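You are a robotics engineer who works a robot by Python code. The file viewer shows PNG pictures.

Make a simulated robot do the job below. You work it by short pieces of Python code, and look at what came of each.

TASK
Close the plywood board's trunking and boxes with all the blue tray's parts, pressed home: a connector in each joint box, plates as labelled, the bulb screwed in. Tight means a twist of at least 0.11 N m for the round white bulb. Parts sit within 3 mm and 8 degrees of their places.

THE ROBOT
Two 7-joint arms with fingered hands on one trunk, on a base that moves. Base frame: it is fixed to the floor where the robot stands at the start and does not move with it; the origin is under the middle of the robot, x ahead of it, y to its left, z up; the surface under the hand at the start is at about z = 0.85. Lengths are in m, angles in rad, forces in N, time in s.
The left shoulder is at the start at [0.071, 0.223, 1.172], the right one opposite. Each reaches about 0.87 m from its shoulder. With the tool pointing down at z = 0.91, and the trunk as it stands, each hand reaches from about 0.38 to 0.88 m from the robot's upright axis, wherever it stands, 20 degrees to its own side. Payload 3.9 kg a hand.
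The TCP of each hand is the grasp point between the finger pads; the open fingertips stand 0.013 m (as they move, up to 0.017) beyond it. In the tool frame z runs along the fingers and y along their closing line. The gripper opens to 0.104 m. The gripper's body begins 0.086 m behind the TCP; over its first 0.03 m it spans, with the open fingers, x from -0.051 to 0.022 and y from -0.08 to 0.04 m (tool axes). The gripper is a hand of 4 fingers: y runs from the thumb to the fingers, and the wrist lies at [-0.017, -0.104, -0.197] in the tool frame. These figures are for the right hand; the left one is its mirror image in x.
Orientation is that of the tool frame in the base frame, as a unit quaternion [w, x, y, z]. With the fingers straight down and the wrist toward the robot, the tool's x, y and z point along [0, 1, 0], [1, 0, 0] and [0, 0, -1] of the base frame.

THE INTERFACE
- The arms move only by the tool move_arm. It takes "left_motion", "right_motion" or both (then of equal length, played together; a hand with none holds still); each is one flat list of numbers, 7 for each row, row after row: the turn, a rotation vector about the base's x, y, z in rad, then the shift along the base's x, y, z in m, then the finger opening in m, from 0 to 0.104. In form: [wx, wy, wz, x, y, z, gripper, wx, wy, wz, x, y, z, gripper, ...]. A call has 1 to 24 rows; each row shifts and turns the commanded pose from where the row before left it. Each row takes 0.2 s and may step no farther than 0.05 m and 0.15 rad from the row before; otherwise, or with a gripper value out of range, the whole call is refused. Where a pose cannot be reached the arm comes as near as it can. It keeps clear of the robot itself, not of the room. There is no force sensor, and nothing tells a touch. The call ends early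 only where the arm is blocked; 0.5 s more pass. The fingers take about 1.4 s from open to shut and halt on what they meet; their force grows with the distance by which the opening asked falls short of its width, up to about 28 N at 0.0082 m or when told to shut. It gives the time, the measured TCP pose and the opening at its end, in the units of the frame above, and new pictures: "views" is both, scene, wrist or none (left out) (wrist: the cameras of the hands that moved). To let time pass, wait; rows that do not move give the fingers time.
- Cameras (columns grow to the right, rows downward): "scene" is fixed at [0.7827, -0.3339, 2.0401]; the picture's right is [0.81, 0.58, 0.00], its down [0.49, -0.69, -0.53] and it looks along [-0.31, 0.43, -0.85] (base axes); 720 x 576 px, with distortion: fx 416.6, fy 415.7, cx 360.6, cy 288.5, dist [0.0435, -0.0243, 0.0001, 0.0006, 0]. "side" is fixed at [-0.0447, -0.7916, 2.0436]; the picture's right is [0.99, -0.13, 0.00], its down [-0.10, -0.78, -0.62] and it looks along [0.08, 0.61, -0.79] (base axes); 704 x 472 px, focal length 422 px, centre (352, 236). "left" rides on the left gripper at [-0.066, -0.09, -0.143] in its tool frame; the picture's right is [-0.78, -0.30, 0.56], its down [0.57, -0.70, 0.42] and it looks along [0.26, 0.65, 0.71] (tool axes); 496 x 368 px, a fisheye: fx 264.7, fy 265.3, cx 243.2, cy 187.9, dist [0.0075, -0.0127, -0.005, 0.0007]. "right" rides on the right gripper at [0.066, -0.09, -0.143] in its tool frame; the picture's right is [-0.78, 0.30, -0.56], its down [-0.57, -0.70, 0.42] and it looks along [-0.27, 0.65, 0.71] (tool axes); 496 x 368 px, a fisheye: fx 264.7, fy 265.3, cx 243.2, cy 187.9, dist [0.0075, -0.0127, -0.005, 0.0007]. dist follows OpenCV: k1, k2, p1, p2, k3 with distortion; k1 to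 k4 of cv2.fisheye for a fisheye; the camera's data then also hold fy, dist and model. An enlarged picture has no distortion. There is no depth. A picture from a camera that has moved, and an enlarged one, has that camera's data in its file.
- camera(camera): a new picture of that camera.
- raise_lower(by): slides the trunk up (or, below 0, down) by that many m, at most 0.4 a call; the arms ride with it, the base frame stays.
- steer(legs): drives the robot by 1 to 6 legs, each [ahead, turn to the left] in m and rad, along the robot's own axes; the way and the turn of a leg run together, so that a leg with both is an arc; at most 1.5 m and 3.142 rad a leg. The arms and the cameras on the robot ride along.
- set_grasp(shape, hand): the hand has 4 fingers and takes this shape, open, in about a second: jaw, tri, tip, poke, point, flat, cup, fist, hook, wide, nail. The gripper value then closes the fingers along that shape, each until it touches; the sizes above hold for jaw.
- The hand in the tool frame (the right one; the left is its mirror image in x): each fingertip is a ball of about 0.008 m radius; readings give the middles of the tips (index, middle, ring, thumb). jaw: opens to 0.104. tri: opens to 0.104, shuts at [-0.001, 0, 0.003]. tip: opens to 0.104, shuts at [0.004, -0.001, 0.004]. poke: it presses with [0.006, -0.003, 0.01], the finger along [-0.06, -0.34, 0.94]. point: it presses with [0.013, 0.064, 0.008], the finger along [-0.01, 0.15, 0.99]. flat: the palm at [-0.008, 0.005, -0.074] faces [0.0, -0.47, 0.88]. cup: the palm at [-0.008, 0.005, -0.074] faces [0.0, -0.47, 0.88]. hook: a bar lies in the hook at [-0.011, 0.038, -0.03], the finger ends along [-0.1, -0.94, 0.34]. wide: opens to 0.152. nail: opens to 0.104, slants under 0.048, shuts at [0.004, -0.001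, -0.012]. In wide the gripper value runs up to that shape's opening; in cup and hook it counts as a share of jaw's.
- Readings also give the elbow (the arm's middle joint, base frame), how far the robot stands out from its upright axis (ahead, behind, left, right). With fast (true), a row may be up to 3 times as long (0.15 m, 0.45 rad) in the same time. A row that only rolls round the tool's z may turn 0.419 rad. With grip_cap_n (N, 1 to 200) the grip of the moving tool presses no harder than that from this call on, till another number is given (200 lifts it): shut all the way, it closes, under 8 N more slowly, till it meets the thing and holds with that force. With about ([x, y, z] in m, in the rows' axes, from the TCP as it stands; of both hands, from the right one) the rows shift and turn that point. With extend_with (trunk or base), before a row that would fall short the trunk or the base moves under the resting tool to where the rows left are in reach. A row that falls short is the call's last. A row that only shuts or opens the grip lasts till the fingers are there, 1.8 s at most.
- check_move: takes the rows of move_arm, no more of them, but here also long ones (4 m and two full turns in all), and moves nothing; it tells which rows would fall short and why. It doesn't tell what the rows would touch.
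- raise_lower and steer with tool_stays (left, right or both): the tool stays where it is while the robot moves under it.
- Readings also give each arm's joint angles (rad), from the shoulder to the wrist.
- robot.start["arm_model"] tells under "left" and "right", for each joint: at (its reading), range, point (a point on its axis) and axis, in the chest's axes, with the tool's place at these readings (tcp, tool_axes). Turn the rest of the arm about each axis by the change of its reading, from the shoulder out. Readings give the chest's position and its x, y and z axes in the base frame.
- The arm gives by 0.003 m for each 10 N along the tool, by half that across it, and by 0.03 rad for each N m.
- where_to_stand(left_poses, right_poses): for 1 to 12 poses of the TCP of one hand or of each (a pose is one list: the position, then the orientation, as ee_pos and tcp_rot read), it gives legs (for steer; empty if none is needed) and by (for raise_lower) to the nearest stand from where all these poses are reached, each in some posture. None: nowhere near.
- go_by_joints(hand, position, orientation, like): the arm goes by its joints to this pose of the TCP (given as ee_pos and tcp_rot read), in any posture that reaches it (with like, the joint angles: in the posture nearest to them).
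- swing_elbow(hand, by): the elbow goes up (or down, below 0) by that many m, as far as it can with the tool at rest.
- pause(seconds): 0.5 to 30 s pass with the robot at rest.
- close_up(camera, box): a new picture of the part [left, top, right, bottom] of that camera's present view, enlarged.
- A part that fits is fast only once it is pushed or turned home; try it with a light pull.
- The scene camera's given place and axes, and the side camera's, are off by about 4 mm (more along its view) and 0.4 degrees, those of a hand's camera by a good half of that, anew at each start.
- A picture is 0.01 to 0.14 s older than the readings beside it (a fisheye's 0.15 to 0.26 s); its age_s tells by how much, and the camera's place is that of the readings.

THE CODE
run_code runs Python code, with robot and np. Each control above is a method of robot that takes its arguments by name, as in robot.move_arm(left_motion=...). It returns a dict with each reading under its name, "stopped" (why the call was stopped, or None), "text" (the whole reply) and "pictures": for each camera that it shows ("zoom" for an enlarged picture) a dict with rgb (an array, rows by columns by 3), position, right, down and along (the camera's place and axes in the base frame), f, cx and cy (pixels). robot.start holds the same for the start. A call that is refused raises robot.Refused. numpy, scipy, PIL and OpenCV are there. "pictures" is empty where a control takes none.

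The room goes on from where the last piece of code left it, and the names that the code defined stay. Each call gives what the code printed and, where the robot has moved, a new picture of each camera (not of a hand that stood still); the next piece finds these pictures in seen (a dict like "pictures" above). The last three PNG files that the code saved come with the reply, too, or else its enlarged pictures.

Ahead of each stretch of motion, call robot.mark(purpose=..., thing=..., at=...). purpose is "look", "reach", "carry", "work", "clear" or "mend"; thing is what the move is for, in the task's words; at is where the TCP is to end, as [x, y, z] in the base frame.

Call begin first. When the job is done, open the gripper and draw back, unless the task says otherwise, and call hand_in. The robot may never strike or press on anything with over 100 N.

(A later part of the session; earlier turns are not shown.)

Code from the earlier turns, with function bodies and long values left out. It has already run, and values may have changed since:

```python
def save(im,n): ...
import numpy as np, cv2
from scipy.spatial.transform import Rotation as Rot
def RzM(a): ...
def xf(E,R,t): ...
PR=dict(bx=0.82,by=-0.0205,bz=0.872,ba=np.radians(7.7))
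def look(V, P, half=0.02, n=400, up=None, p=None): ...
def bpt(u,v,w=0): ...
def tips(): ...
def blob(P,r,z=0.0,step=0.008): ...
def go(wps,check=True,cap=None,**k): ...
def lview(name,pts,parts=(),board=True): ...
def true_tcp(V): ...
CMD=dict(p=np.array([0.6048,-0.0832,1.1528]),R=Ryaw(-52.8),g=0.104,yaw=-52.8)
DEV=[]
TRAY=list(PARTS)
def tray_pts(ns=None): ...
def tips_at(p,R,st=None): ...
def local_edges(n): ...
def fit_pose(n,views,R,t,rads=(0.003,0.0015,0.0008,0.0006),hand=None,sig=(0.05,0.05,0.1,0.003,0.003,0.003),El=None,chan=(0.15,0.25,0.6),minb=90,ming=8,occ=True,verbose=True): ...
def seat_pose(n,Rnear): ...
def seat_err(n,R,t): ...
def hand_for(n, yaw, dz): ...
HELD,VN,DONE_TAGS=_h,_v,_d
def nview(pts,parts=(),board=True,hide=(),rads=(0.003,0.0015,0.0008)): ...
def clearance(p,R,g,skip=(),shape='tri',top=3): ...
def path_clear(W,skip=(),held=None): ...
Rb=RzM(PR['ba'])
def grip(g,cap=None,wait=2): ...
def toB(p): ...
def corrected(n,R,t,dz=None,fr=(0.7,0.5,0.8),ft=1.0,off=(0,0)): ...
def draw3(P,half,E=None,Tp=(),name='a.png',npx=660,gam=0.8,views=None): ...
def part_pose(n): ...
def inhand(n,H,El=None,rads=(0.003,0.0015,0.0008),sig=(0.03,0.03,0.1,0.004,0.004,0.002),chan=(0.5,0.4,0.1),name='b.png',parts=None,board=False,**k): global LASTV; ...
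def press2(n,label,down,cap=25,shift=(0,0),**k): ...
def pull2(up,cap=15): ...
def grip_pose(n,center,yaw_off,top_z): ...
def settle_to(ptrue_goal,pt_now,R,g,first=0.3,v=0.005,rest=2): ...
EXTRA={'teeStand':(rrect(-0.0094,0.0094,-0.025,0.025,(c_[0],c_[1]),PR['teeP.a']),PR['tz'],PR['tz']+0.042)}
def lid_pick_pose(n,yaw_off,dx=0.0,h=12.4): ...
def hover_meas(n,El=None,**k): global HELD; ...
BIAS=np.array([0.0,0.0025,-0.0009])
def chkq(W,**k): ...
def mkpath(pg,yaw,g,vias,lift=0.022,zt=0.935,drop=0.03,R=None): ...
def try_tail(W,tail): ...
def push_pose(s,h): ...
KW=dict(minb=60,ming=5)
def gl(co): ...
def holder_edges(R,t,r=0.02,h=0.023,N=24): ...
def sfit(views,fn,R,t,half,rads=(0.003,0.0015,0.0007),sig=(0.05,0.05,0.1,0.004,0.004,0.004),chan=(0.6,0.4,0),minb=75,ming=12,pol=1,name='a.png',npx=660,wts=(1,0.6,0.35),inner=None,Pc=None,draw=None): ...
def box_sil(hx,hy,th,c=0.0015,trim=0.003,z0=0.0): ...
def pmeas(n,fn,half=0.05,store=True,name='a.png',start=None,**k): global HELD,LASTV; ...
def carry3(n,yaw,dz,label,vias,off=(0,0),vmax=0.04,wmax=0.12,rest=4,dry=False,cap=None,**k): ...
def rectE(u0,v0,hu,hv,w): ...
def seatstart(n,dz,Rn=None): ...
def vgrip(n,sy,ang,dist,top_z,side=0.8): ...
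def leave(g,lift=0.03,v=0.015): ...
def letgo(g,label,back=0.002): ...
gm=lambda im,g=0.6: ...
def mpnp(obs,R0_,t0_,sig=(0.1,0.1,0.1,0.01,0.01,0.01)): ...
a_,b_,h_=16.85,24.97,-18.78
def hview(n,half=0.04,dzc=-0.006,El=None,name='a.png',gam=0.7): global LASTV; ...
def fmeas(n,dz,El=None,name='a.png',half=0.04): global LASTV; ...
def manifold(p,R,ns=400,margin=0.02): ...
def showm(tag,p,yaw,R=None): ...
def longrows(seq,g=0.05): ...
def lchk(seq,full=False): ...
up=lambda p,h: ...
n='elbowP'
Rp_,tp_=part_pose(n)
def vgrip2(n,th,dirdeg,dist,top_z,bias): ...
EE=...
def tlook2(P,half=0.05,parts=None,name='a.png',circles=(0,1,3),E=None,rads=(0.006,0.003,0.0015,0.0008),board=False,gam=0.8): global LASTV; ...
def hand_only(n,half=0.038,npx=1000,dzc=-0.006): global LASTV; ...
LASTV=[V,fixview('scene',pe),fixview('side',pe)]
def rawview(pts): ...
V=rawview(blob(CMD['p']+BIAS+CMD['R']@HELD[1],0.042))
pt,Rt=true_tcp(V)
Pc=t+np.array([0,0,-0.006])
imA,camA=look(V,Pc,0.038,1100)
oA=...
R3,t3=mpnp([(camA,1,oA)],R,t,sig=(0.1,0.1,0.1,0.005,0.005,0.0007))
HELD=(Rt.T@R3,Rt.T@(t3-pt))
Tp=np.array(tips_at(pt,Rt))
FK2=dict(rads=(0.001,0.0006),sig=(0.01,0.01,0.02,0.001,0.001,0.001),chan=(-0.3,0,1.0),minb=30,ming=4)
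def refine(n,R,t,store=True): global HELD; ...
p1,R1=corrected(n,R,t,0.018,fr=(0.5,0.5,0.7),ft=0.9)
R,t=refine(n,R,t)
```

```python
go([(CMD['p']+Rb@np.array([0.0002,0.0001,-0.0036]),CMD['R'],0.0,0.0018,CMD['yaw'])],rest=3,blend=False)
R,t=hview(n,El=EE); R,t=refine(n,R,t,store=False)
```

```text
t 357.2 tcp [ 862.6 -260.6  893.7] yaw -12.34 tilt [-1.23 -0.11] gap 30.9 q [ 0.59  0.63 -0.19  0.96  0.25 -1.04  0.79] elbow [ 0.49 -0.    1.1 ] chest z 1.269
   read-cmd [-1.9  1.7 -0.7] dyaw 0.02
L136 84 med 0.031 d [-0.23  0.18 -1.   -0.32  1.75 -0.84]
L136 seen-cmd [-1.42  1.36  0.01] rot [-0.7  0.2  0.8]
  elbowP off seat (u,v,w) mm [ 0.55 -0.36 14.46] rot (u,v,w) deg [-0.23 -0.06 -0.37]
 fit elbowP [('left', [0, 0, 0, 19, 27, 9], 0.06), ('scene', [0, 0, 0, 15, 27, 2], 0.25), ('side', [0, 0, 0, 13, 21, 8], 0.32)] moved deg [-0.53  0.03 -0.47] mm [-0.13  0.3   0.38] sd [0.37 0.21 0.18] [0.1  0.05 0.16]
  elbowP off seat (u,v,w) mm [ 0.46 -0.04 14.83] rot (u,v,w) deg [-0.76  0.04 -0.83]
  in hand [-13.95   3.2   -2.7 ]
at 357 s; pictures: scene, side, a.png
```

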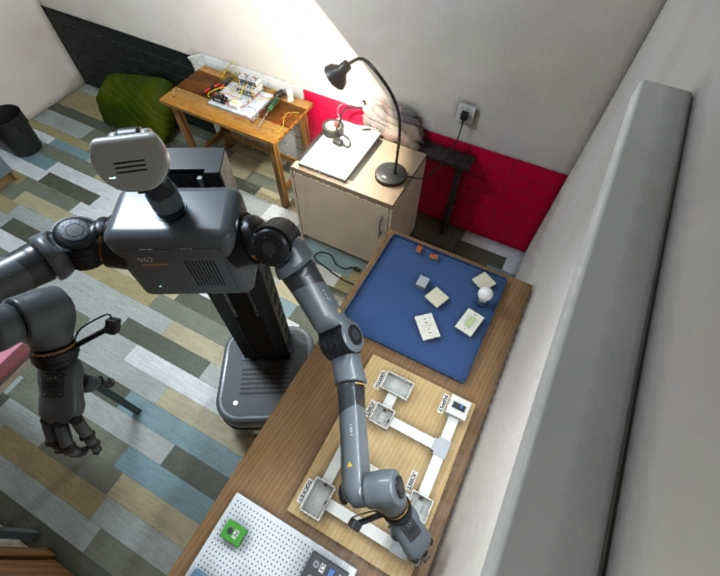

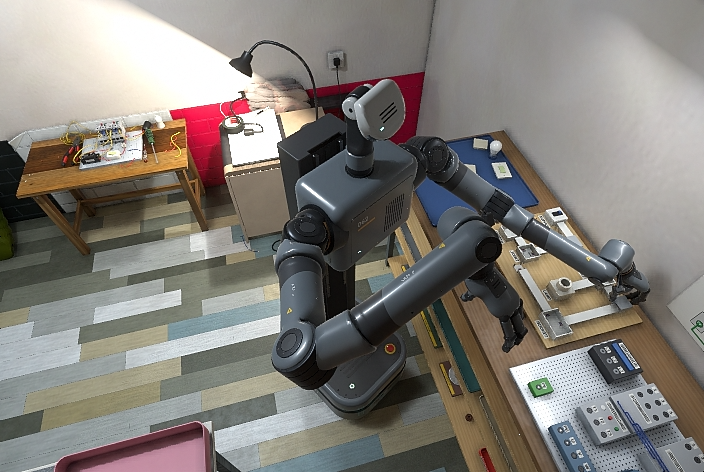

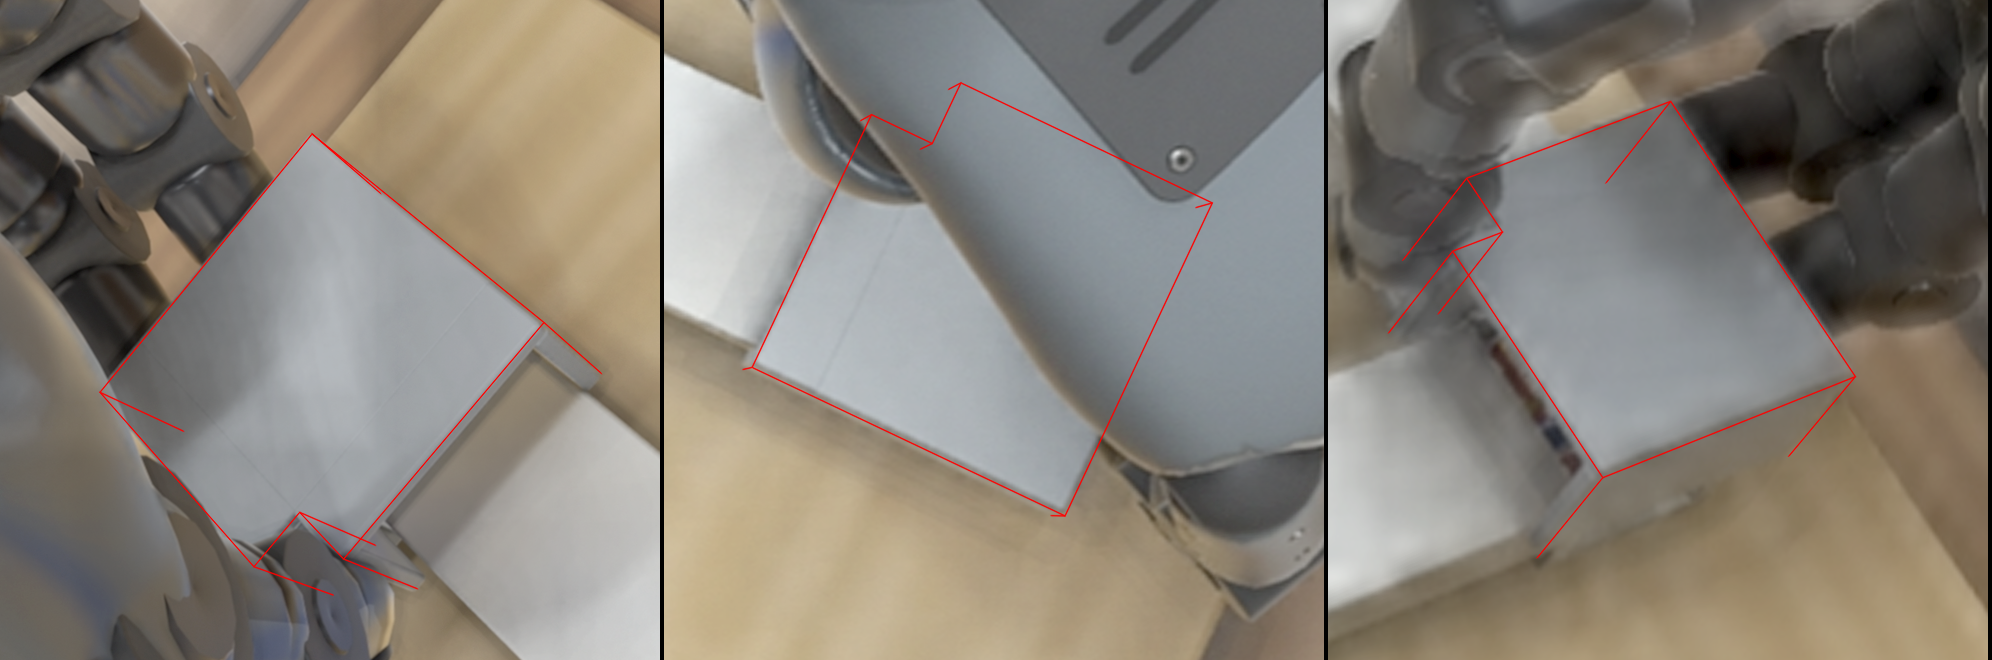

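```python
go([(CMD['p']+Rb@np.array([-0.0004,0,-0.006]),CMD['R'],0.0,0.003,CMD['yaw'])],rest=0,blend=False)
if DEV[-1][2]<0.0012:
    press2(n,'elbow fitting',0.0085+0.0078,cap=20); tips()
    R,t=fmeas(n,0.001,EE)
else:
    R,t=hview(n,El=EE)
```

```text
t 358.3 tcp [ 863.2 -260.2  887. ] yaw -12.17 tilt [-1.16 -0.2 ] gap 30.6 q [ 0.59  0.62 -0.2   0.96  0.24 -1.02  0.8 ] elbow [ 0.49 -0.    1.1 ] chest z 1.269
   read-cmd [-0.9  2.2 -1.4] dyaw 0.18
t 360.2 tcp [ 864.2 -260.4  879.6] yaw -12.24 tilt [-1.2  -0.52] gap 28.4 q [ 0.6   0.61 -0.21  0.91  0.23 -0.98  0.8 ] elbow [ 0.49 -0.01  1.09] chest z 1.269
   give 7.5
tips [[-8.6, 23.4, 3.5], [10.7, 17.6, 4.3], [29.7, -4.4, -63.4], [1.0, -26.3, 2.6]]
L137 96 med 0.082 d [ 0.05 -7.1   2.36 -4.18  0.1  -3.64]
L137 seen-cmd [-0.66  2.63  4.81] rot [ 5.6 -4.8  1.4]
 fit elbowP [('left', [0, 0, 0, 19, 27, 11], 0.02), ('scene', [0, 0, 0, 15, 0, 0], 0.07), ('side', [0, 0, 0, 0, 27, 0], 0.05)] moved deg [ 0.16  0.21 -1.1 ] mm [ 0.64  0.9  -2.83] sd [0.46 0.23 0.18] [0.1  0.04 0.16]
  elbowP off seat (u,v,w) mm [ 0.75  0.81 -1.83] rot (u,v,w) deg [ 0.19  0.19 -1.1 ]
  in hand [-14.32   3.1   -3.62] was [-14.22   3.39  -2.32]
at 360 s; pictures: scene, left, side, a.png
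```

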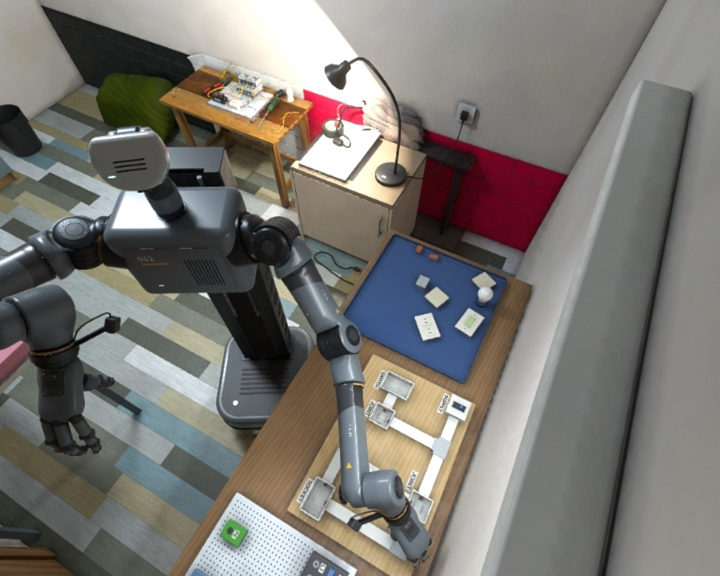

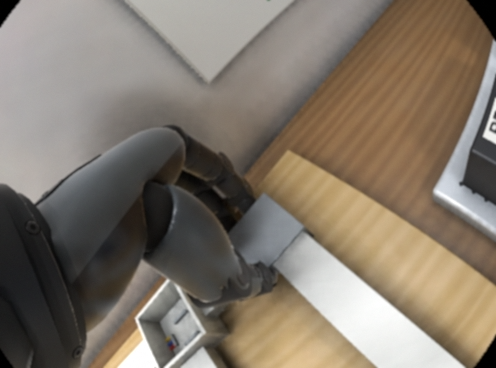

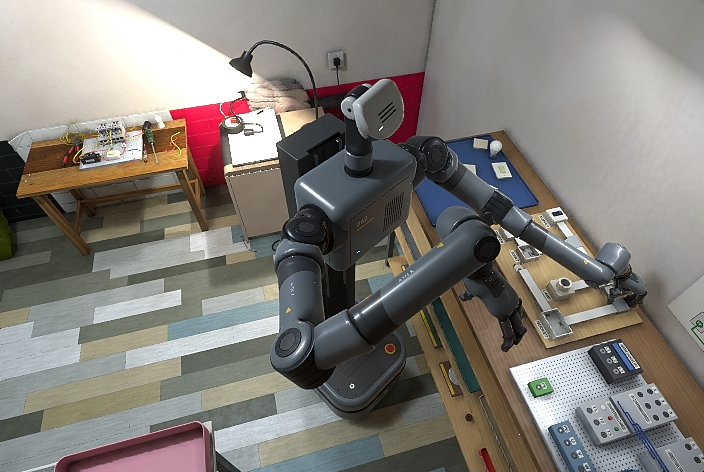

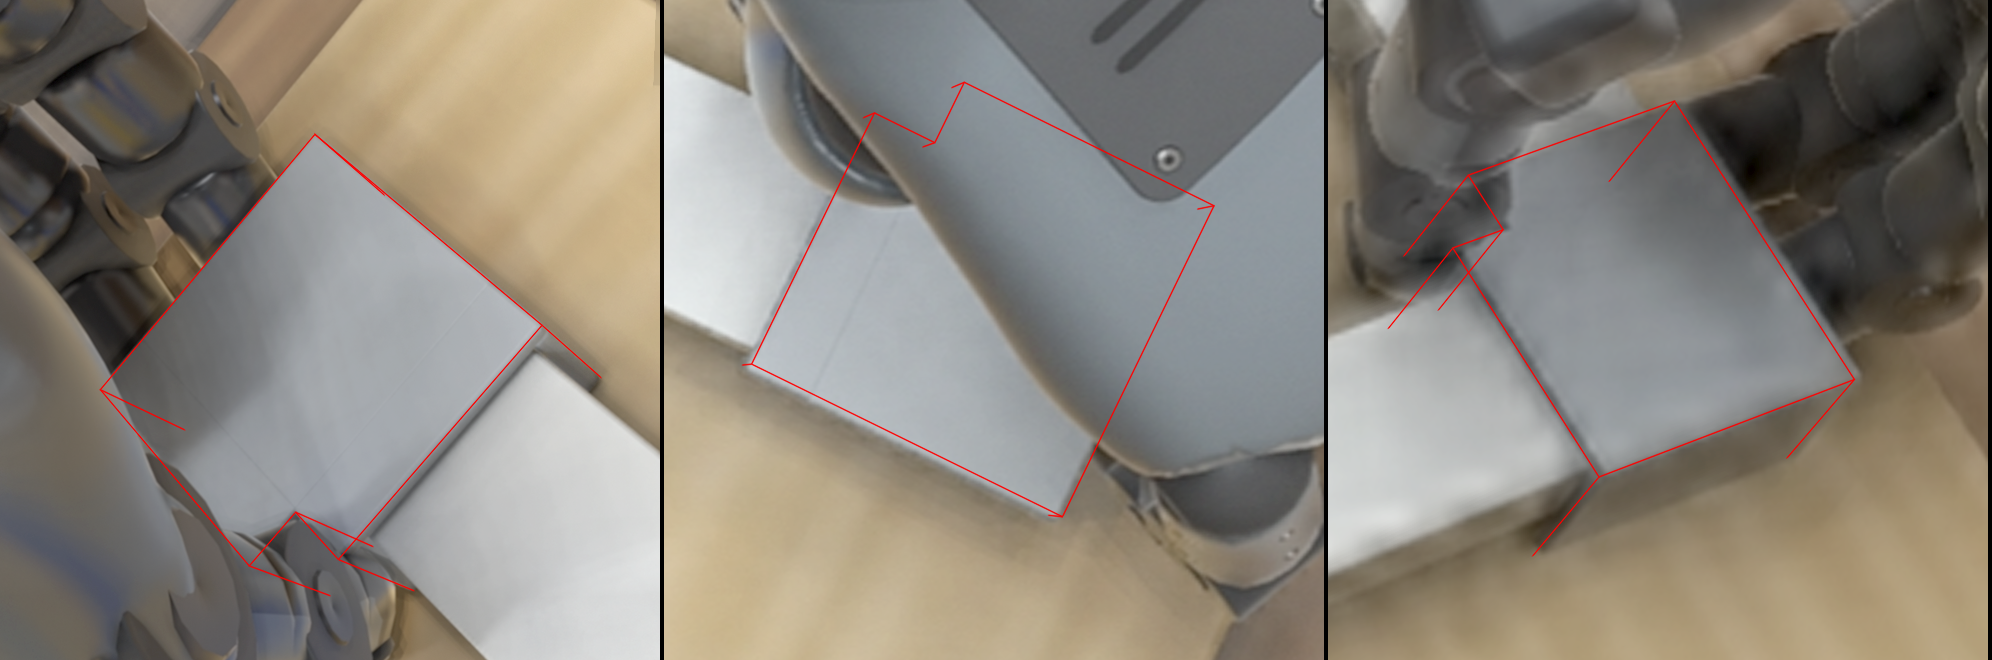

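```python
pull2(0.0075+0.0036,cap=14); tips()
R,t=fmeas(n,0.001,EE)
```

```text
t 361.5 tcp [ 863.3 -260.5  879.1] yaw -12.34 tilt [-1.31 -0.02] gap 28.3 q [ 0.59  0.61 -0.2   0.93  0.24 -1.    0.8 ] elbow [ 0.49 -0.    1.09] chest z 1.270
   give -4.1
tips [[-8.6, 23.4, 3.5], [10.7, 17.6, 4.3], [29.7, -4.4, -63.4], [0.4, -27.1, 2.8]]
L138 96 med 0.043 d [ 0.3   3.33 -3.18  1.17  2.58  0.67]
L138 seen-cmd [-1.52  1.05 -2.24] rot [-4.2  1.8  0.7]
 fit elbowP [('left', [0, 0, 0, 19, 22, 6], 0.06), ('scene', [0, 0, 0, 3, 17, 4], 0.25), ('side', [0, 0, 0, 19, 25, 6], 0.13)] moved deg [-1.8  -0.19 -1.94] mm [-0.02 -0.51 -0.25] sd [0.54 0.26 0.24] [0.16 0.06 0.24]
  elbowP off seat (u,v,w) mm [-0.08 -0.5   0.75] rot (u,v,w) deg [-1.81  0.05 -1.94]
  in hand [-14.11   3.25  -2.01] was [-14.22   3.39  -2.32]
at 362 s; pictures: scene, side, a.png
```

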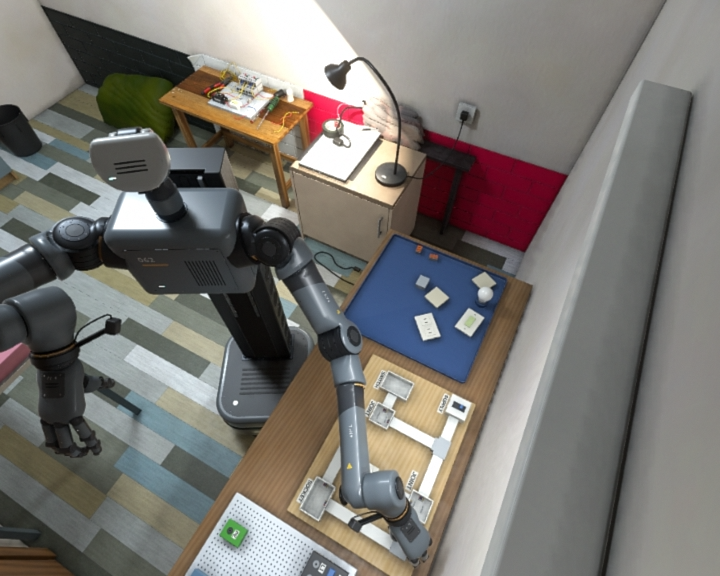

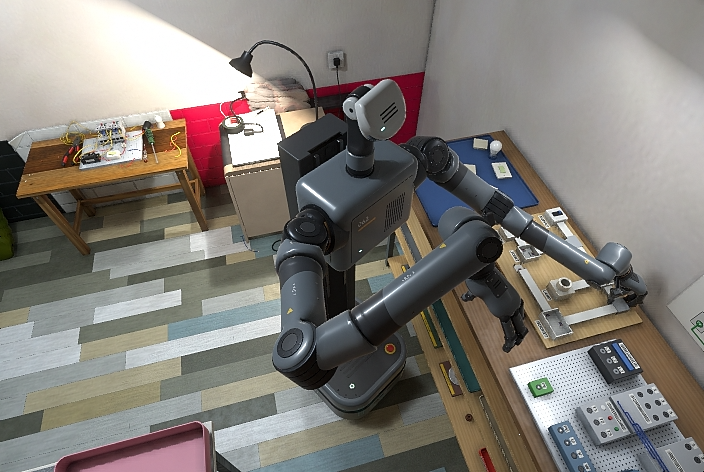

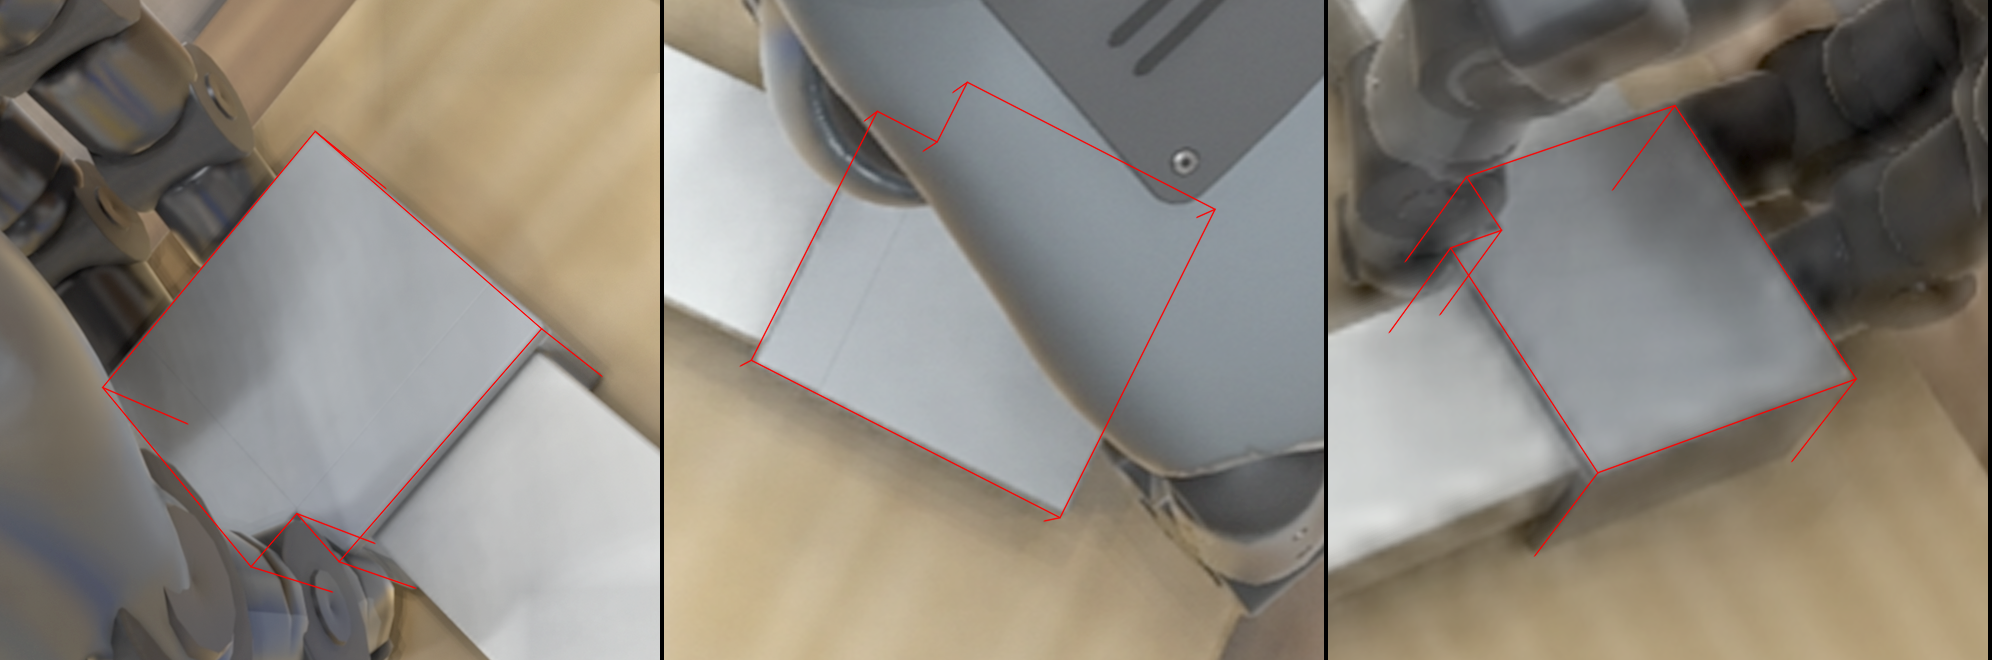

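```python
EXTRA['elb']=(np.array([bpt(u,PR['vE']+v,0)[:2] for u,v in ((.017,.025),(-.025,.025),(-.025,-.017),(.017,-.017))]),0.8637,0.8826)
n='capP'; Rp_,tp_=part_pose(n); Hs=HELD
print(np.round(np.array([e[0] for e in local_edges(n)])*1000,1).tolist())
for yo in (90,-90):
  for cx in (4,7,10):
    pg,Rg,yg=grip_pose(n,(cx,0),yo,-3.0); HELD=(Rg.T@Rp_,Rg.T@(tp_-pg)); ys=-82.3+yo
    pp,Rpp=hand_for(n,ys,0.0)
    print(yo,cx,round(yg,1),ys,clearance(pg,Rg,0.048,skip=(n,),top=1),clearance(pp,Rpp,0.030,top=3),clearance(pp,Rpp,0.042,top=2))
HELD=Hs
```

```text
[[25.0, -16.9, 0.0], [25.0, 16.9, 0.0], [-16.9, 16.9, 0.0], [-16.9, -16.9, 0.0]]
90 4 186.5 7.700000000000003 [(4.6, 'jl1')] [(-1.8, 'J1'), (1.7, 'runB'), (42.7, 'runC')] [(-1.8, 'J1'), (7.7, 'runB')]
90 7 186.5 7.700000000000003 [(5.5, 'jl1')] [(1.2, 'J1'), (1.7, 'runB'), (44.0, 'runC')] [(1.2, 'J1'), (7.7, 'runB')]
90 10 186.5 7.700000000000003 [(6.5, 'jl1')] [(1.7, 'runB'), (4.2, 'J1'), (45.5, 'runC')] [(4.2, 'J1'), (7.6, 'runB')]
-90 4 6.5 -172.3 [(-0.3, 'jl1')] [(1.7, 'runB'), (7.2, 'J1'), (49.4, 'runC')] [(7.2, 'J1'), (7.7, 'runB')]
-90 7 6.5 -172.3 [(0.7, 'jl1')] [(1.7, 'runB'), (10.2, 'J1'), (51.0, 'runC')] [(7.7, 'runB'), (10.2, 'J1')]
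-90 10 6.5 -172.3 [(1.4, 'jl1')] [(1.7, 'runB'), (13.2, 'J1'), (52.6, 'runC')] [(7.7, 'runB'), (13.2, 'J1')]
at 362 s; pictures: none, as the robot has not moved
```

```python
pg,Rg,yg=grip_pose(n,(9,0),90,-3.0); yg-=360
letgo(0.052,'elbow fitting')
ph=pg+np.array([0,0,0.016])-BIAS
W=mkpath(ph,yg,0.046,[(790,-130,-36),(690,120,-92),(570,350,-155)],lift=0.045,zt=0.95,drop=0.025); W[0]=W[0][:2]+(0.052,)+W[0][3:]
path_clear(W,skip=(n,)); ok=chkq(W); print(ok)
if ok[0]:
    robot.mark(purpose='reach',thing='end cap',at=[float(x) for x in pg])
    go(W,check=False,rest=4)
    EC=np.array(list(local_edges(n))+[(e[0],e[0]-np.array([0,0,0.0188]),e[2]) for e in local_edges(n)])
    pt,Rt,Tp=tlook2(tp_+np.array([0,0,-0.005]),0.05,E=xf(EC,Rp_,tp_))
    print(np.round((pt-pg)*1000,1), np.round((Tp-tp_)@Rp_*1000,1))
```

```text
rows 28 -2:elb 15 22 35 39 46 53 60 60 59 60 54 50 51 62 73 74 72 72 72 72 67 53 37 25 17 15 15
(True, '')
t 369.9 tcp [509.5 416.8 886.1] yaw -173.19 tilt [ 0.01 -0.16] gap 45.6 q [-1.09  0.88  0.71  1.52  1.5  -1.86 -2.94] elbow [0.29 0.35 1.21] chest z 1.270
   read-cmd [-0.3  2.4 -0.6] dyaw 0.30
L139 63 med 0.060 d [ 0.2   3.21 -3.78  2.46 -1.13 -0.65]
L139 seen-cmd [ 0.04  2.76 -0.41] rot [ 4.8 -0.1  1.2]
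[ 0.   0.3 16.5] [[ 19.7  30.2   9.6]
 [ -0.8  31.6   9.9]
 [-19.9  -6.1  67.4]
 [ 10.2 -31.6  10.8]]
at 370 s; pictures: scene, left, side, a.png
```

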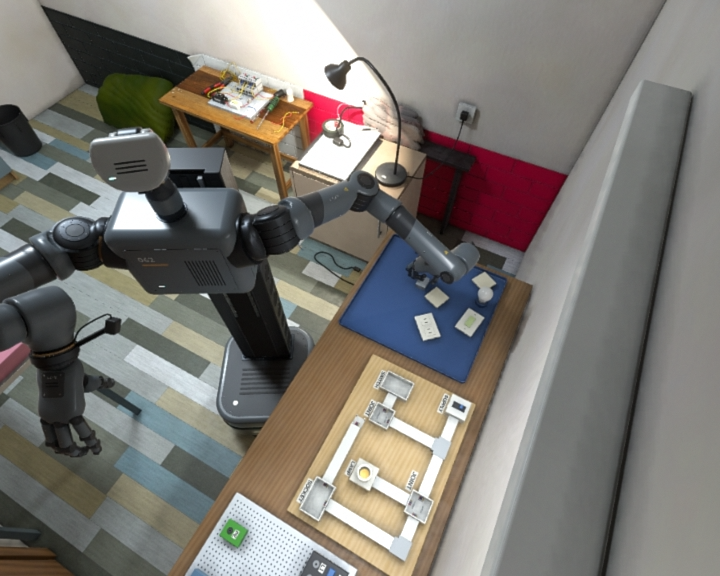

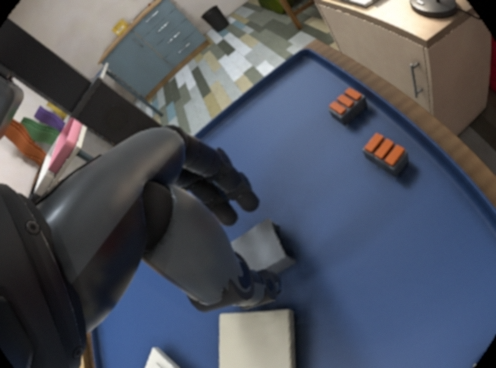

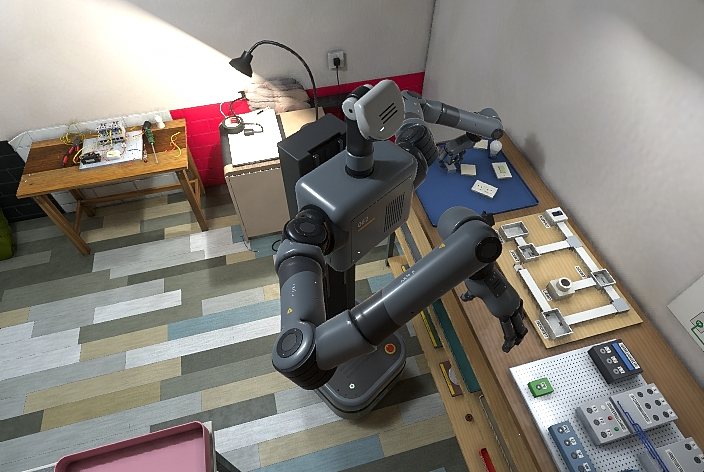

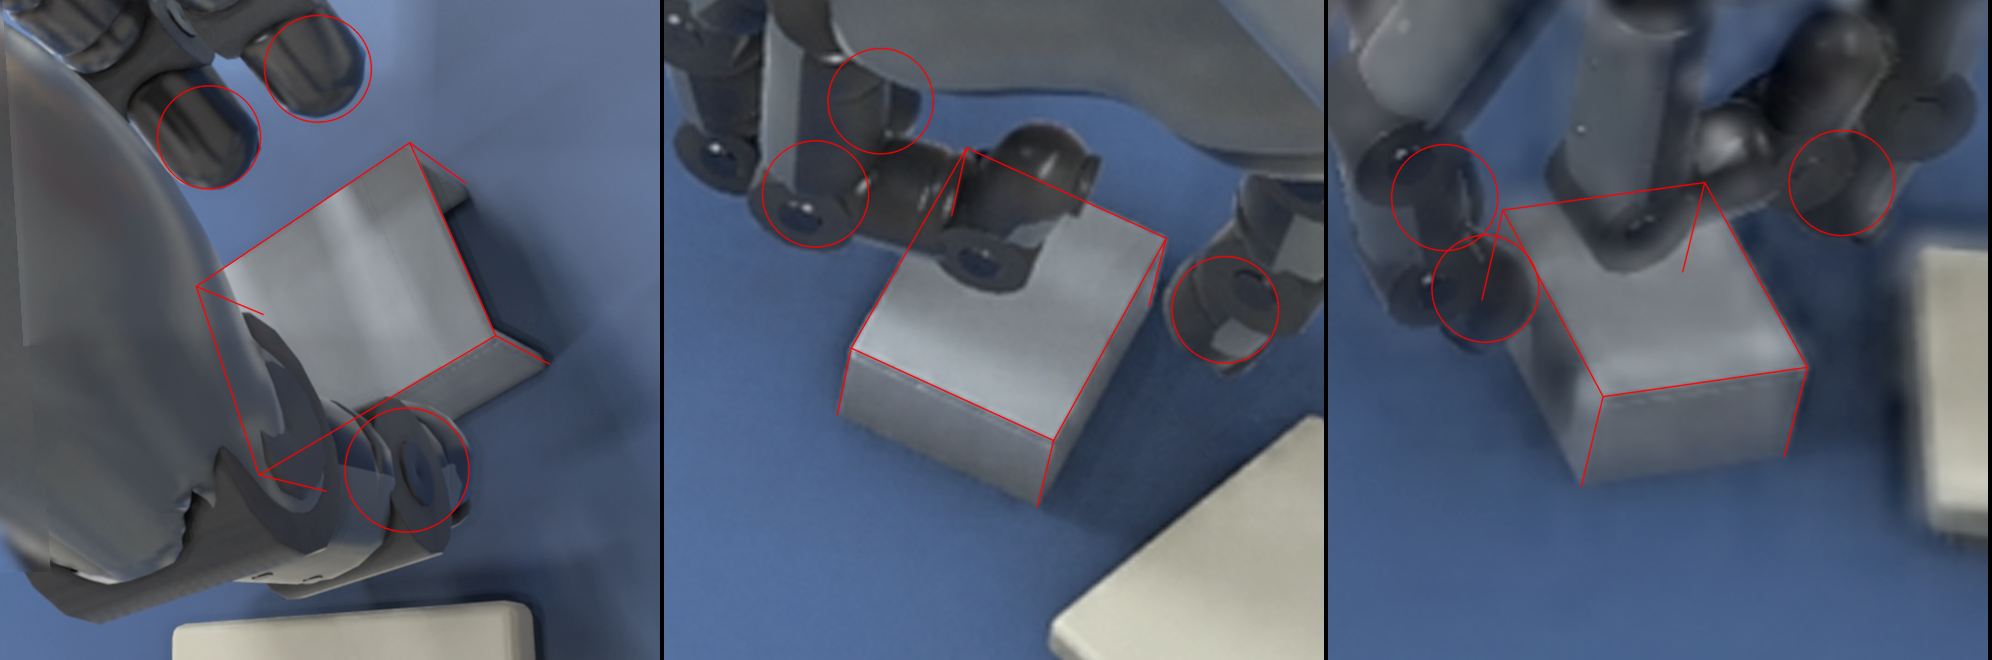

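```python
pc1=np.array([PR['c1.x'],PR['c1.y'],0.862]); pc2=np.array([PR['c2.x'],PR['c2.y'],0.862])
VC2=nview(np.concatenate([blob(pc1,0.025),blob(pc2,0.025),tray_pts(['capP','jl1','soP'])]),parts=['capP','jl1','soP'],board=False,rads=(0.005,0.003,0.0015,0.0008))
settle_to(pg-Rp_@np.array([0.0005,0,0]),pt,Rg,0.044,v=0.006,rest=1)
HELD=(Rg.T@Rp_,Rg.T@(tp_-pg))
grip(0,cap=8,wait=4)
sC=seat_pose(n,RzM(-1.44))[1]
robot.mark(purpose='carry',thing='end cap',at=[float(x) for x in sC])
go([(CMD['p']+np.array([0,0,0.014]),CMD['R'],0.0,0.007,CMD['yaw'])],rest=3,cap=11); tips()
HELD,R,t=inhand(n,HELD,parts=[m for m in TRAY if m!=n],**KW)
draw3(t+np.array([0,0,-0.006]),0.035,xf(EC,R,t),name='a.png',gam=0.7)
```

```text
L140 57 med 0.075 d [ 0.98  0.09 -3.27  2.45 -0.96 -0.11]
L140 seen-cmd [-0.16  2.48 -0.88] rot [2.3 1.8 1.8]
t 371.0 tcp [508.8 416.5 870.5] yaw -173.19 tilt [ 0.01 -0.16] gap 44.4 q [-1.06  0.88  0.67  1.5   1.48 -1.84 -2.95] elbow [0.3  0.35 1.2 ] chest z 1.270
   read-cmd [-1.   2.9  0.2] dyaw 0.30
t 372.7 tcp [509.  416.5 870.6] yaw -173.19 tilt [ 0.01 -0.16] gap 28.3 q [-1.06  0.88  0.67  1.5   1.48 -1.84 -2.95] elbow [0.29 0.35 1.2 ] chest z 1.270
tips [[-9.4, 21.0, 4.0], [11.0, 22.3, 3.8], [30.2, -6.8, -61.1], [0.2, -24.5, 3.2]]
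t 374.2 tcp [510.  415.9 884.2] yaw -173.19 tilt [ 0.01 -0.16] gap 27.8 q [-1.08  0.88  0.7   1.52  1.49 -1.86 -2.94] elbow [0.29 0.35 1.21] chest z 1.270
   read-cmd [ 0.2  2.3 -0.1] dyaw 0.30
tips [[-9.4, 21.0, 4.0], [11.6, 21.4, 3.8], [29.3, -3.9, -64.6], [0.2, -24.5, 3.2]]
L141 48 med 0.142 d [-0.02  2.43 -2.5   2.15 -1.39 -0.62]
L141 seen-cmd [-0.24  2.62 -0.15] rot [ 3.4 -0.4  0.8]
 fit capP [('left', [21, 8, 0, 5], 0.02), ('scene', [0, 3, 21, 10], 0.08), ('side', [0, 11, 21, 10], 0.14)] moved deg [ 1.46 -0.18  0.62] mm [0.52 1.22 0.13] sd [0.66 0.34 0.23] [0.08 0.13 0.08]
  in hand [ 8.55 -1.36 -3.12] change mm [-1.15 -0.66 -0.12] deg [ 0.35 -1.43 -0.62]
at 374 s; pictures: scene, left, side, b.png, a.png
```

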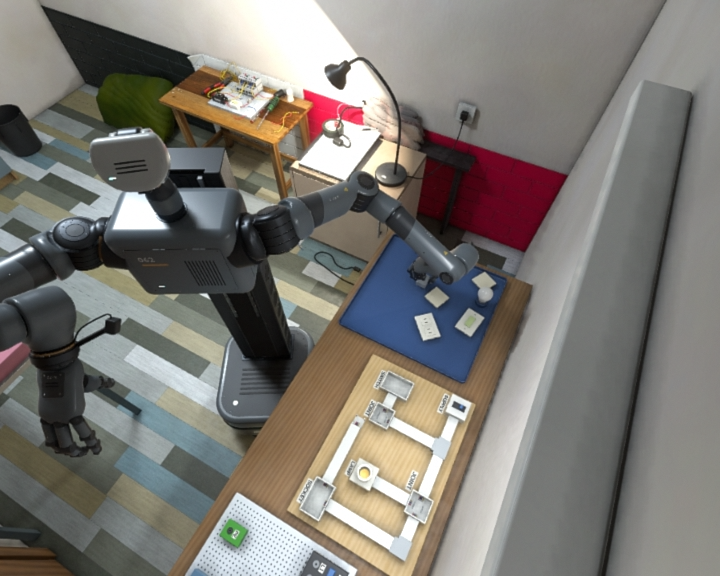

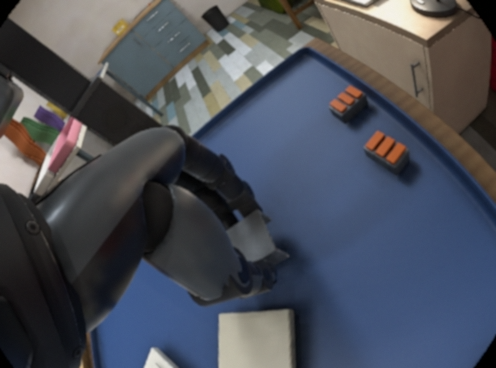

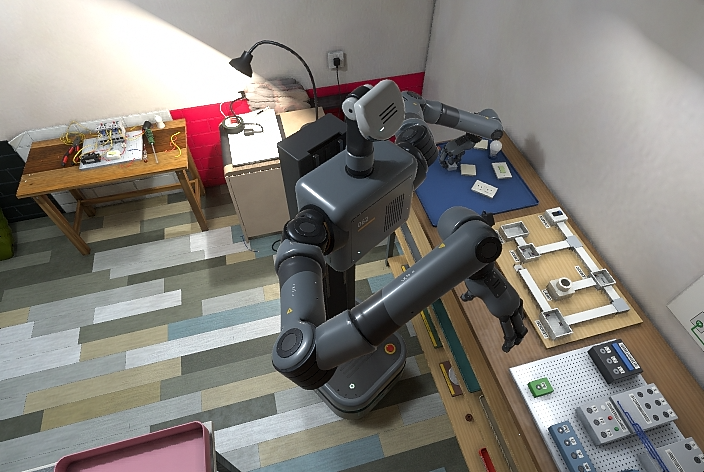

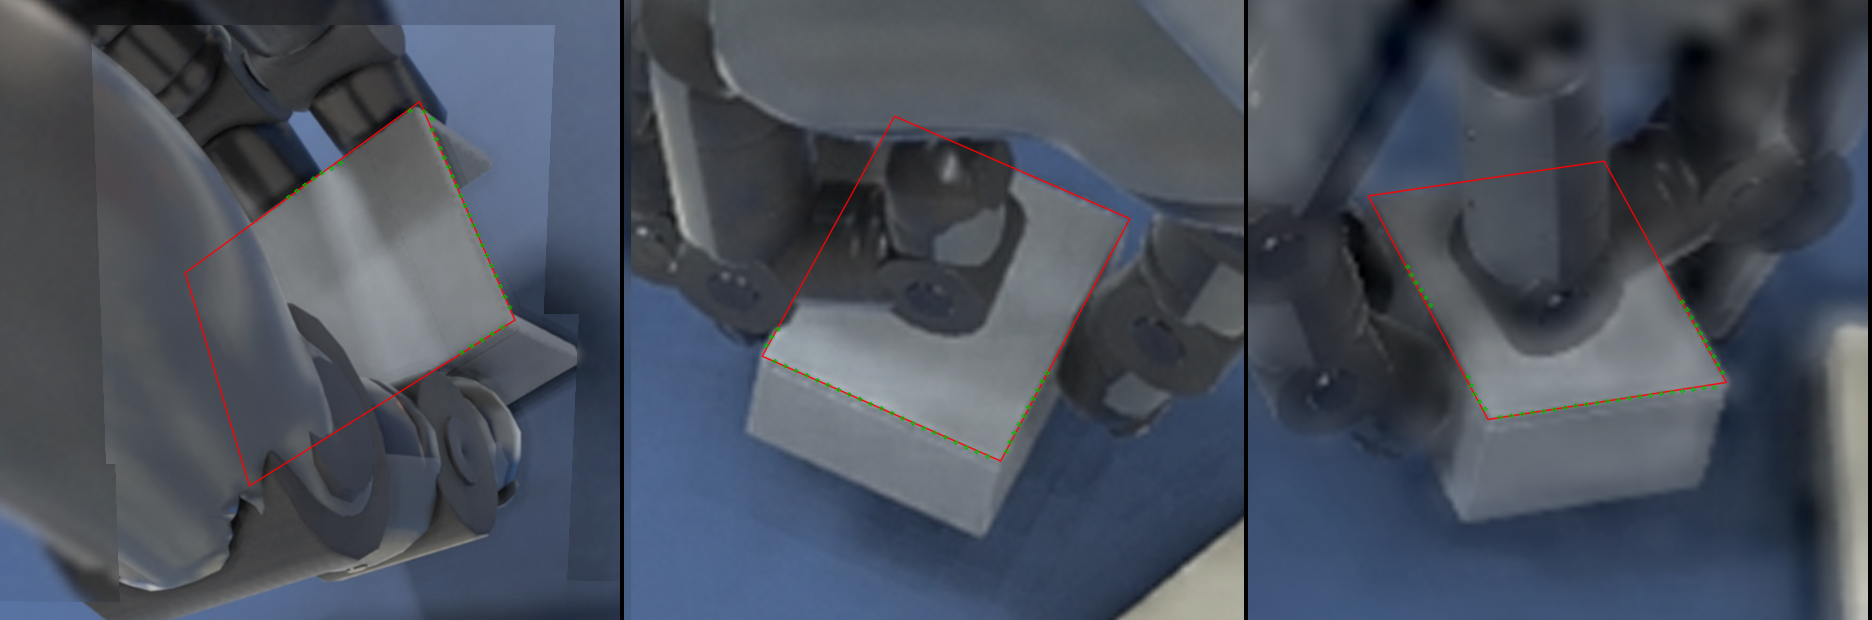

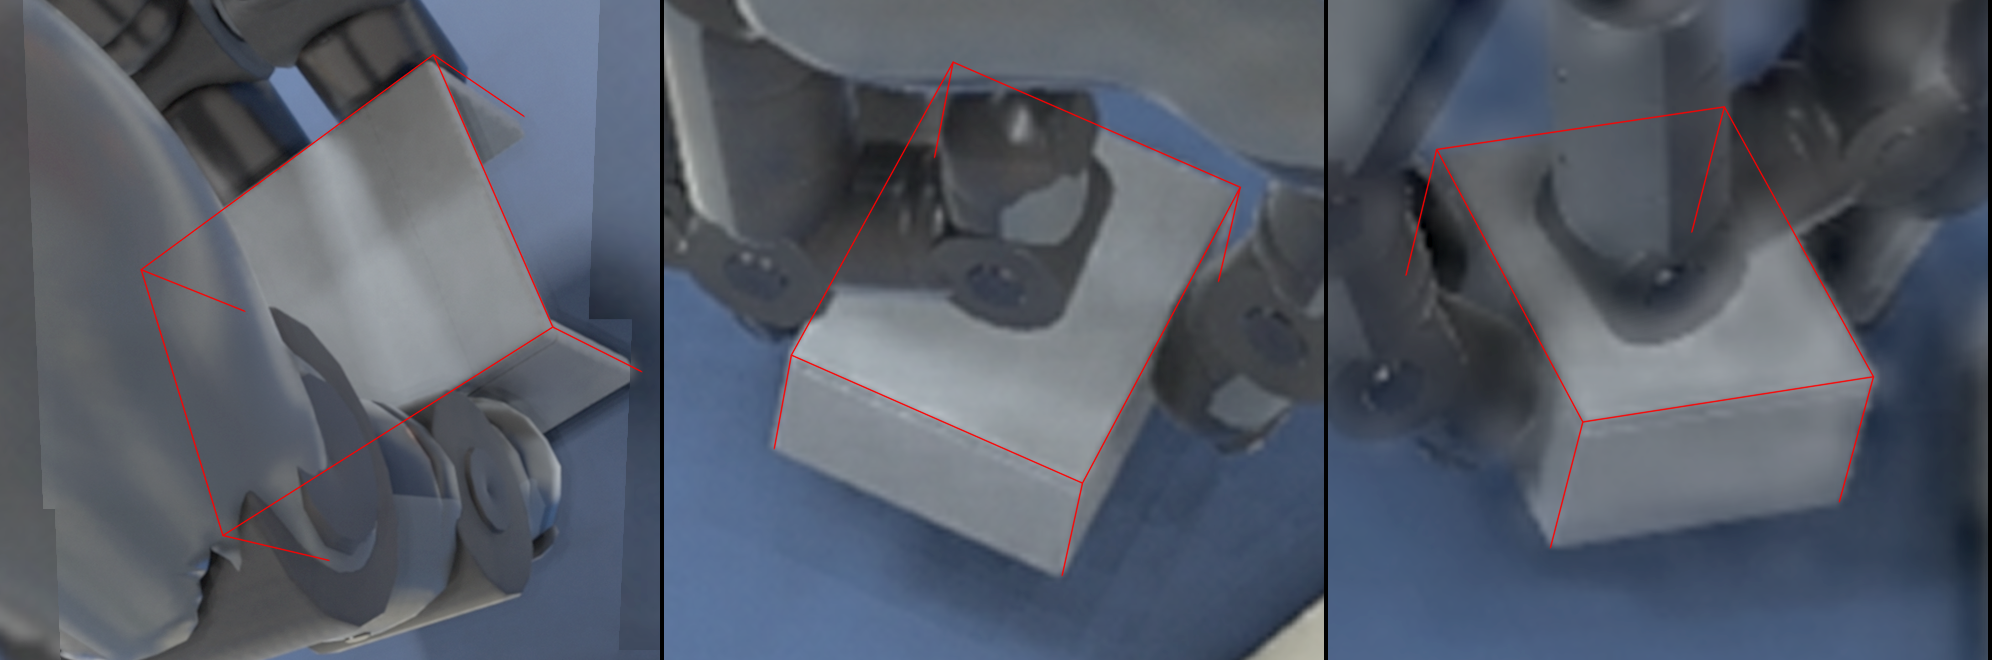

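```python
Pc=t+np.array([0,0,-0.006]); cams=[look(W_,Pc,0.035,660)[1] for W_ in LASTV]
oA=[((b_,a_,0),(434,59)),((b_,a_,h_),(521,125)),((b_,a_-2,h_),(526,137)),((b_,-a_,0),(553,327))]
oB=[((-a_,a_,0),(128,354)),((-a_,-a_,0),(418,483)),((b_,-a_,0),(576,189)),((-a_,a_,h_),(108,446)),((-a_,-a_,h_),(399,577))]
oC=[((-a_,a_,0),(255,421)),((-a_,-a_,0),(547,377)),((-a_,a_,h_),(222,547)),((-a_,-a_,h_),(515,501))]
R3,t3=mpnp([(cams[0],1,oA),(cams[1],0.7,oB),(cams[2],0.4,oC)],R,t)
pt,Rt=true_tcp(LASTV[0]); HELD=(Rt.T@R3,Rt.T@(t3-pt)); print(np.round(HELD[1]*1000,2),np.round(np.degrees(Rot.from_matrix(R3@Rp_.T).as_rotvec()),2))
TRAY.remove(n)
if carry3(n,7.7,0.022,'end cap',[(570,340,-140),(620,190,-75),(620,0,-12)],lift=0.025,zt=0.945,drop=0.022,vmax=0.04,wmax=0.13):
    R,t=hview(n,El=EC); R,t=refine(n,R,t,store=False)
```

```text
res mm*w [0.01, -0.09, 0.0, -0.26, 0.14, -0.06, -0.04, 0.2, -0.07, 0.01, 0.05, -0.16, -0.11, 0.1, 0.07, 0.43, -0.12, 0.03, 0.08, -0.06, 0.03, -0.18, 0.22, 0.07, 0.05, 0.0] 
 moved [-1.48 -0.53  0.07] [ 0.08 -0.24  0.15] sd [0.35 0.32 0.22] [0.11 0.08 0.15]
[ 8.79 -1.41 -3.28] [ 0.17 -0.72  0.75]
rows 29 21 30 36 44 52 60 62 62 62 62 62 63 63 63 64 64 54 42 40 40 40 40 37 30 21 12 8:J1 7:runB 7:runB
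t 381.4 tcp [ 607.6 -100.9  903.3] yaw 7.13 tilt [-0.05 -0.57] gap 27.7 q [-0.28  0.22 -0.03  2.16 -0.35 -1.55  1.03] elbow [0.27 0.14 0.99] chest z 1.270
   read-cmd [-1.9  2.9  1.1] dyaw 0.14
tips [[-9.4, 21.0, 4.0], [11.6, 21.4, 3.8], [29.3, -3.9, -64.6], [0.3, -24.3, 1.9]]
L142 330 med 0.043 d [-2.89 -0.29 -2.33 -0.81  2.43 -1.04]
L142 seen-cmd [-2.33  1.46  0.14] rot [-0.7  1.4  3.4]
  capP off seat (u,v,w) mm [-2.47 -0.72 23.04] rot (u,v,w) deg [-0.03  0.08  0.19]
 fit capP [('left', [21, 5, 0, 4], 0.03), ('scene', [21, 0, 0, 4], 0.16), ('side', [17, 4, 0, 4], 0.23)] moved deg [0.16 0.07 0.12] mm [ 0.05  0.77 -0.33] sd [0.52 0.37 0.25] [0.17 0.11 0.29]
  capP off seat (u,v,w) mm [-2.32  0.04 22.71] rot (u,v,w) deg [0.15 0.14 0.31]
  in hand [ 9.55 -1.27 -2.94]
at 381 s; pictures: scene, left, side, a.png
```

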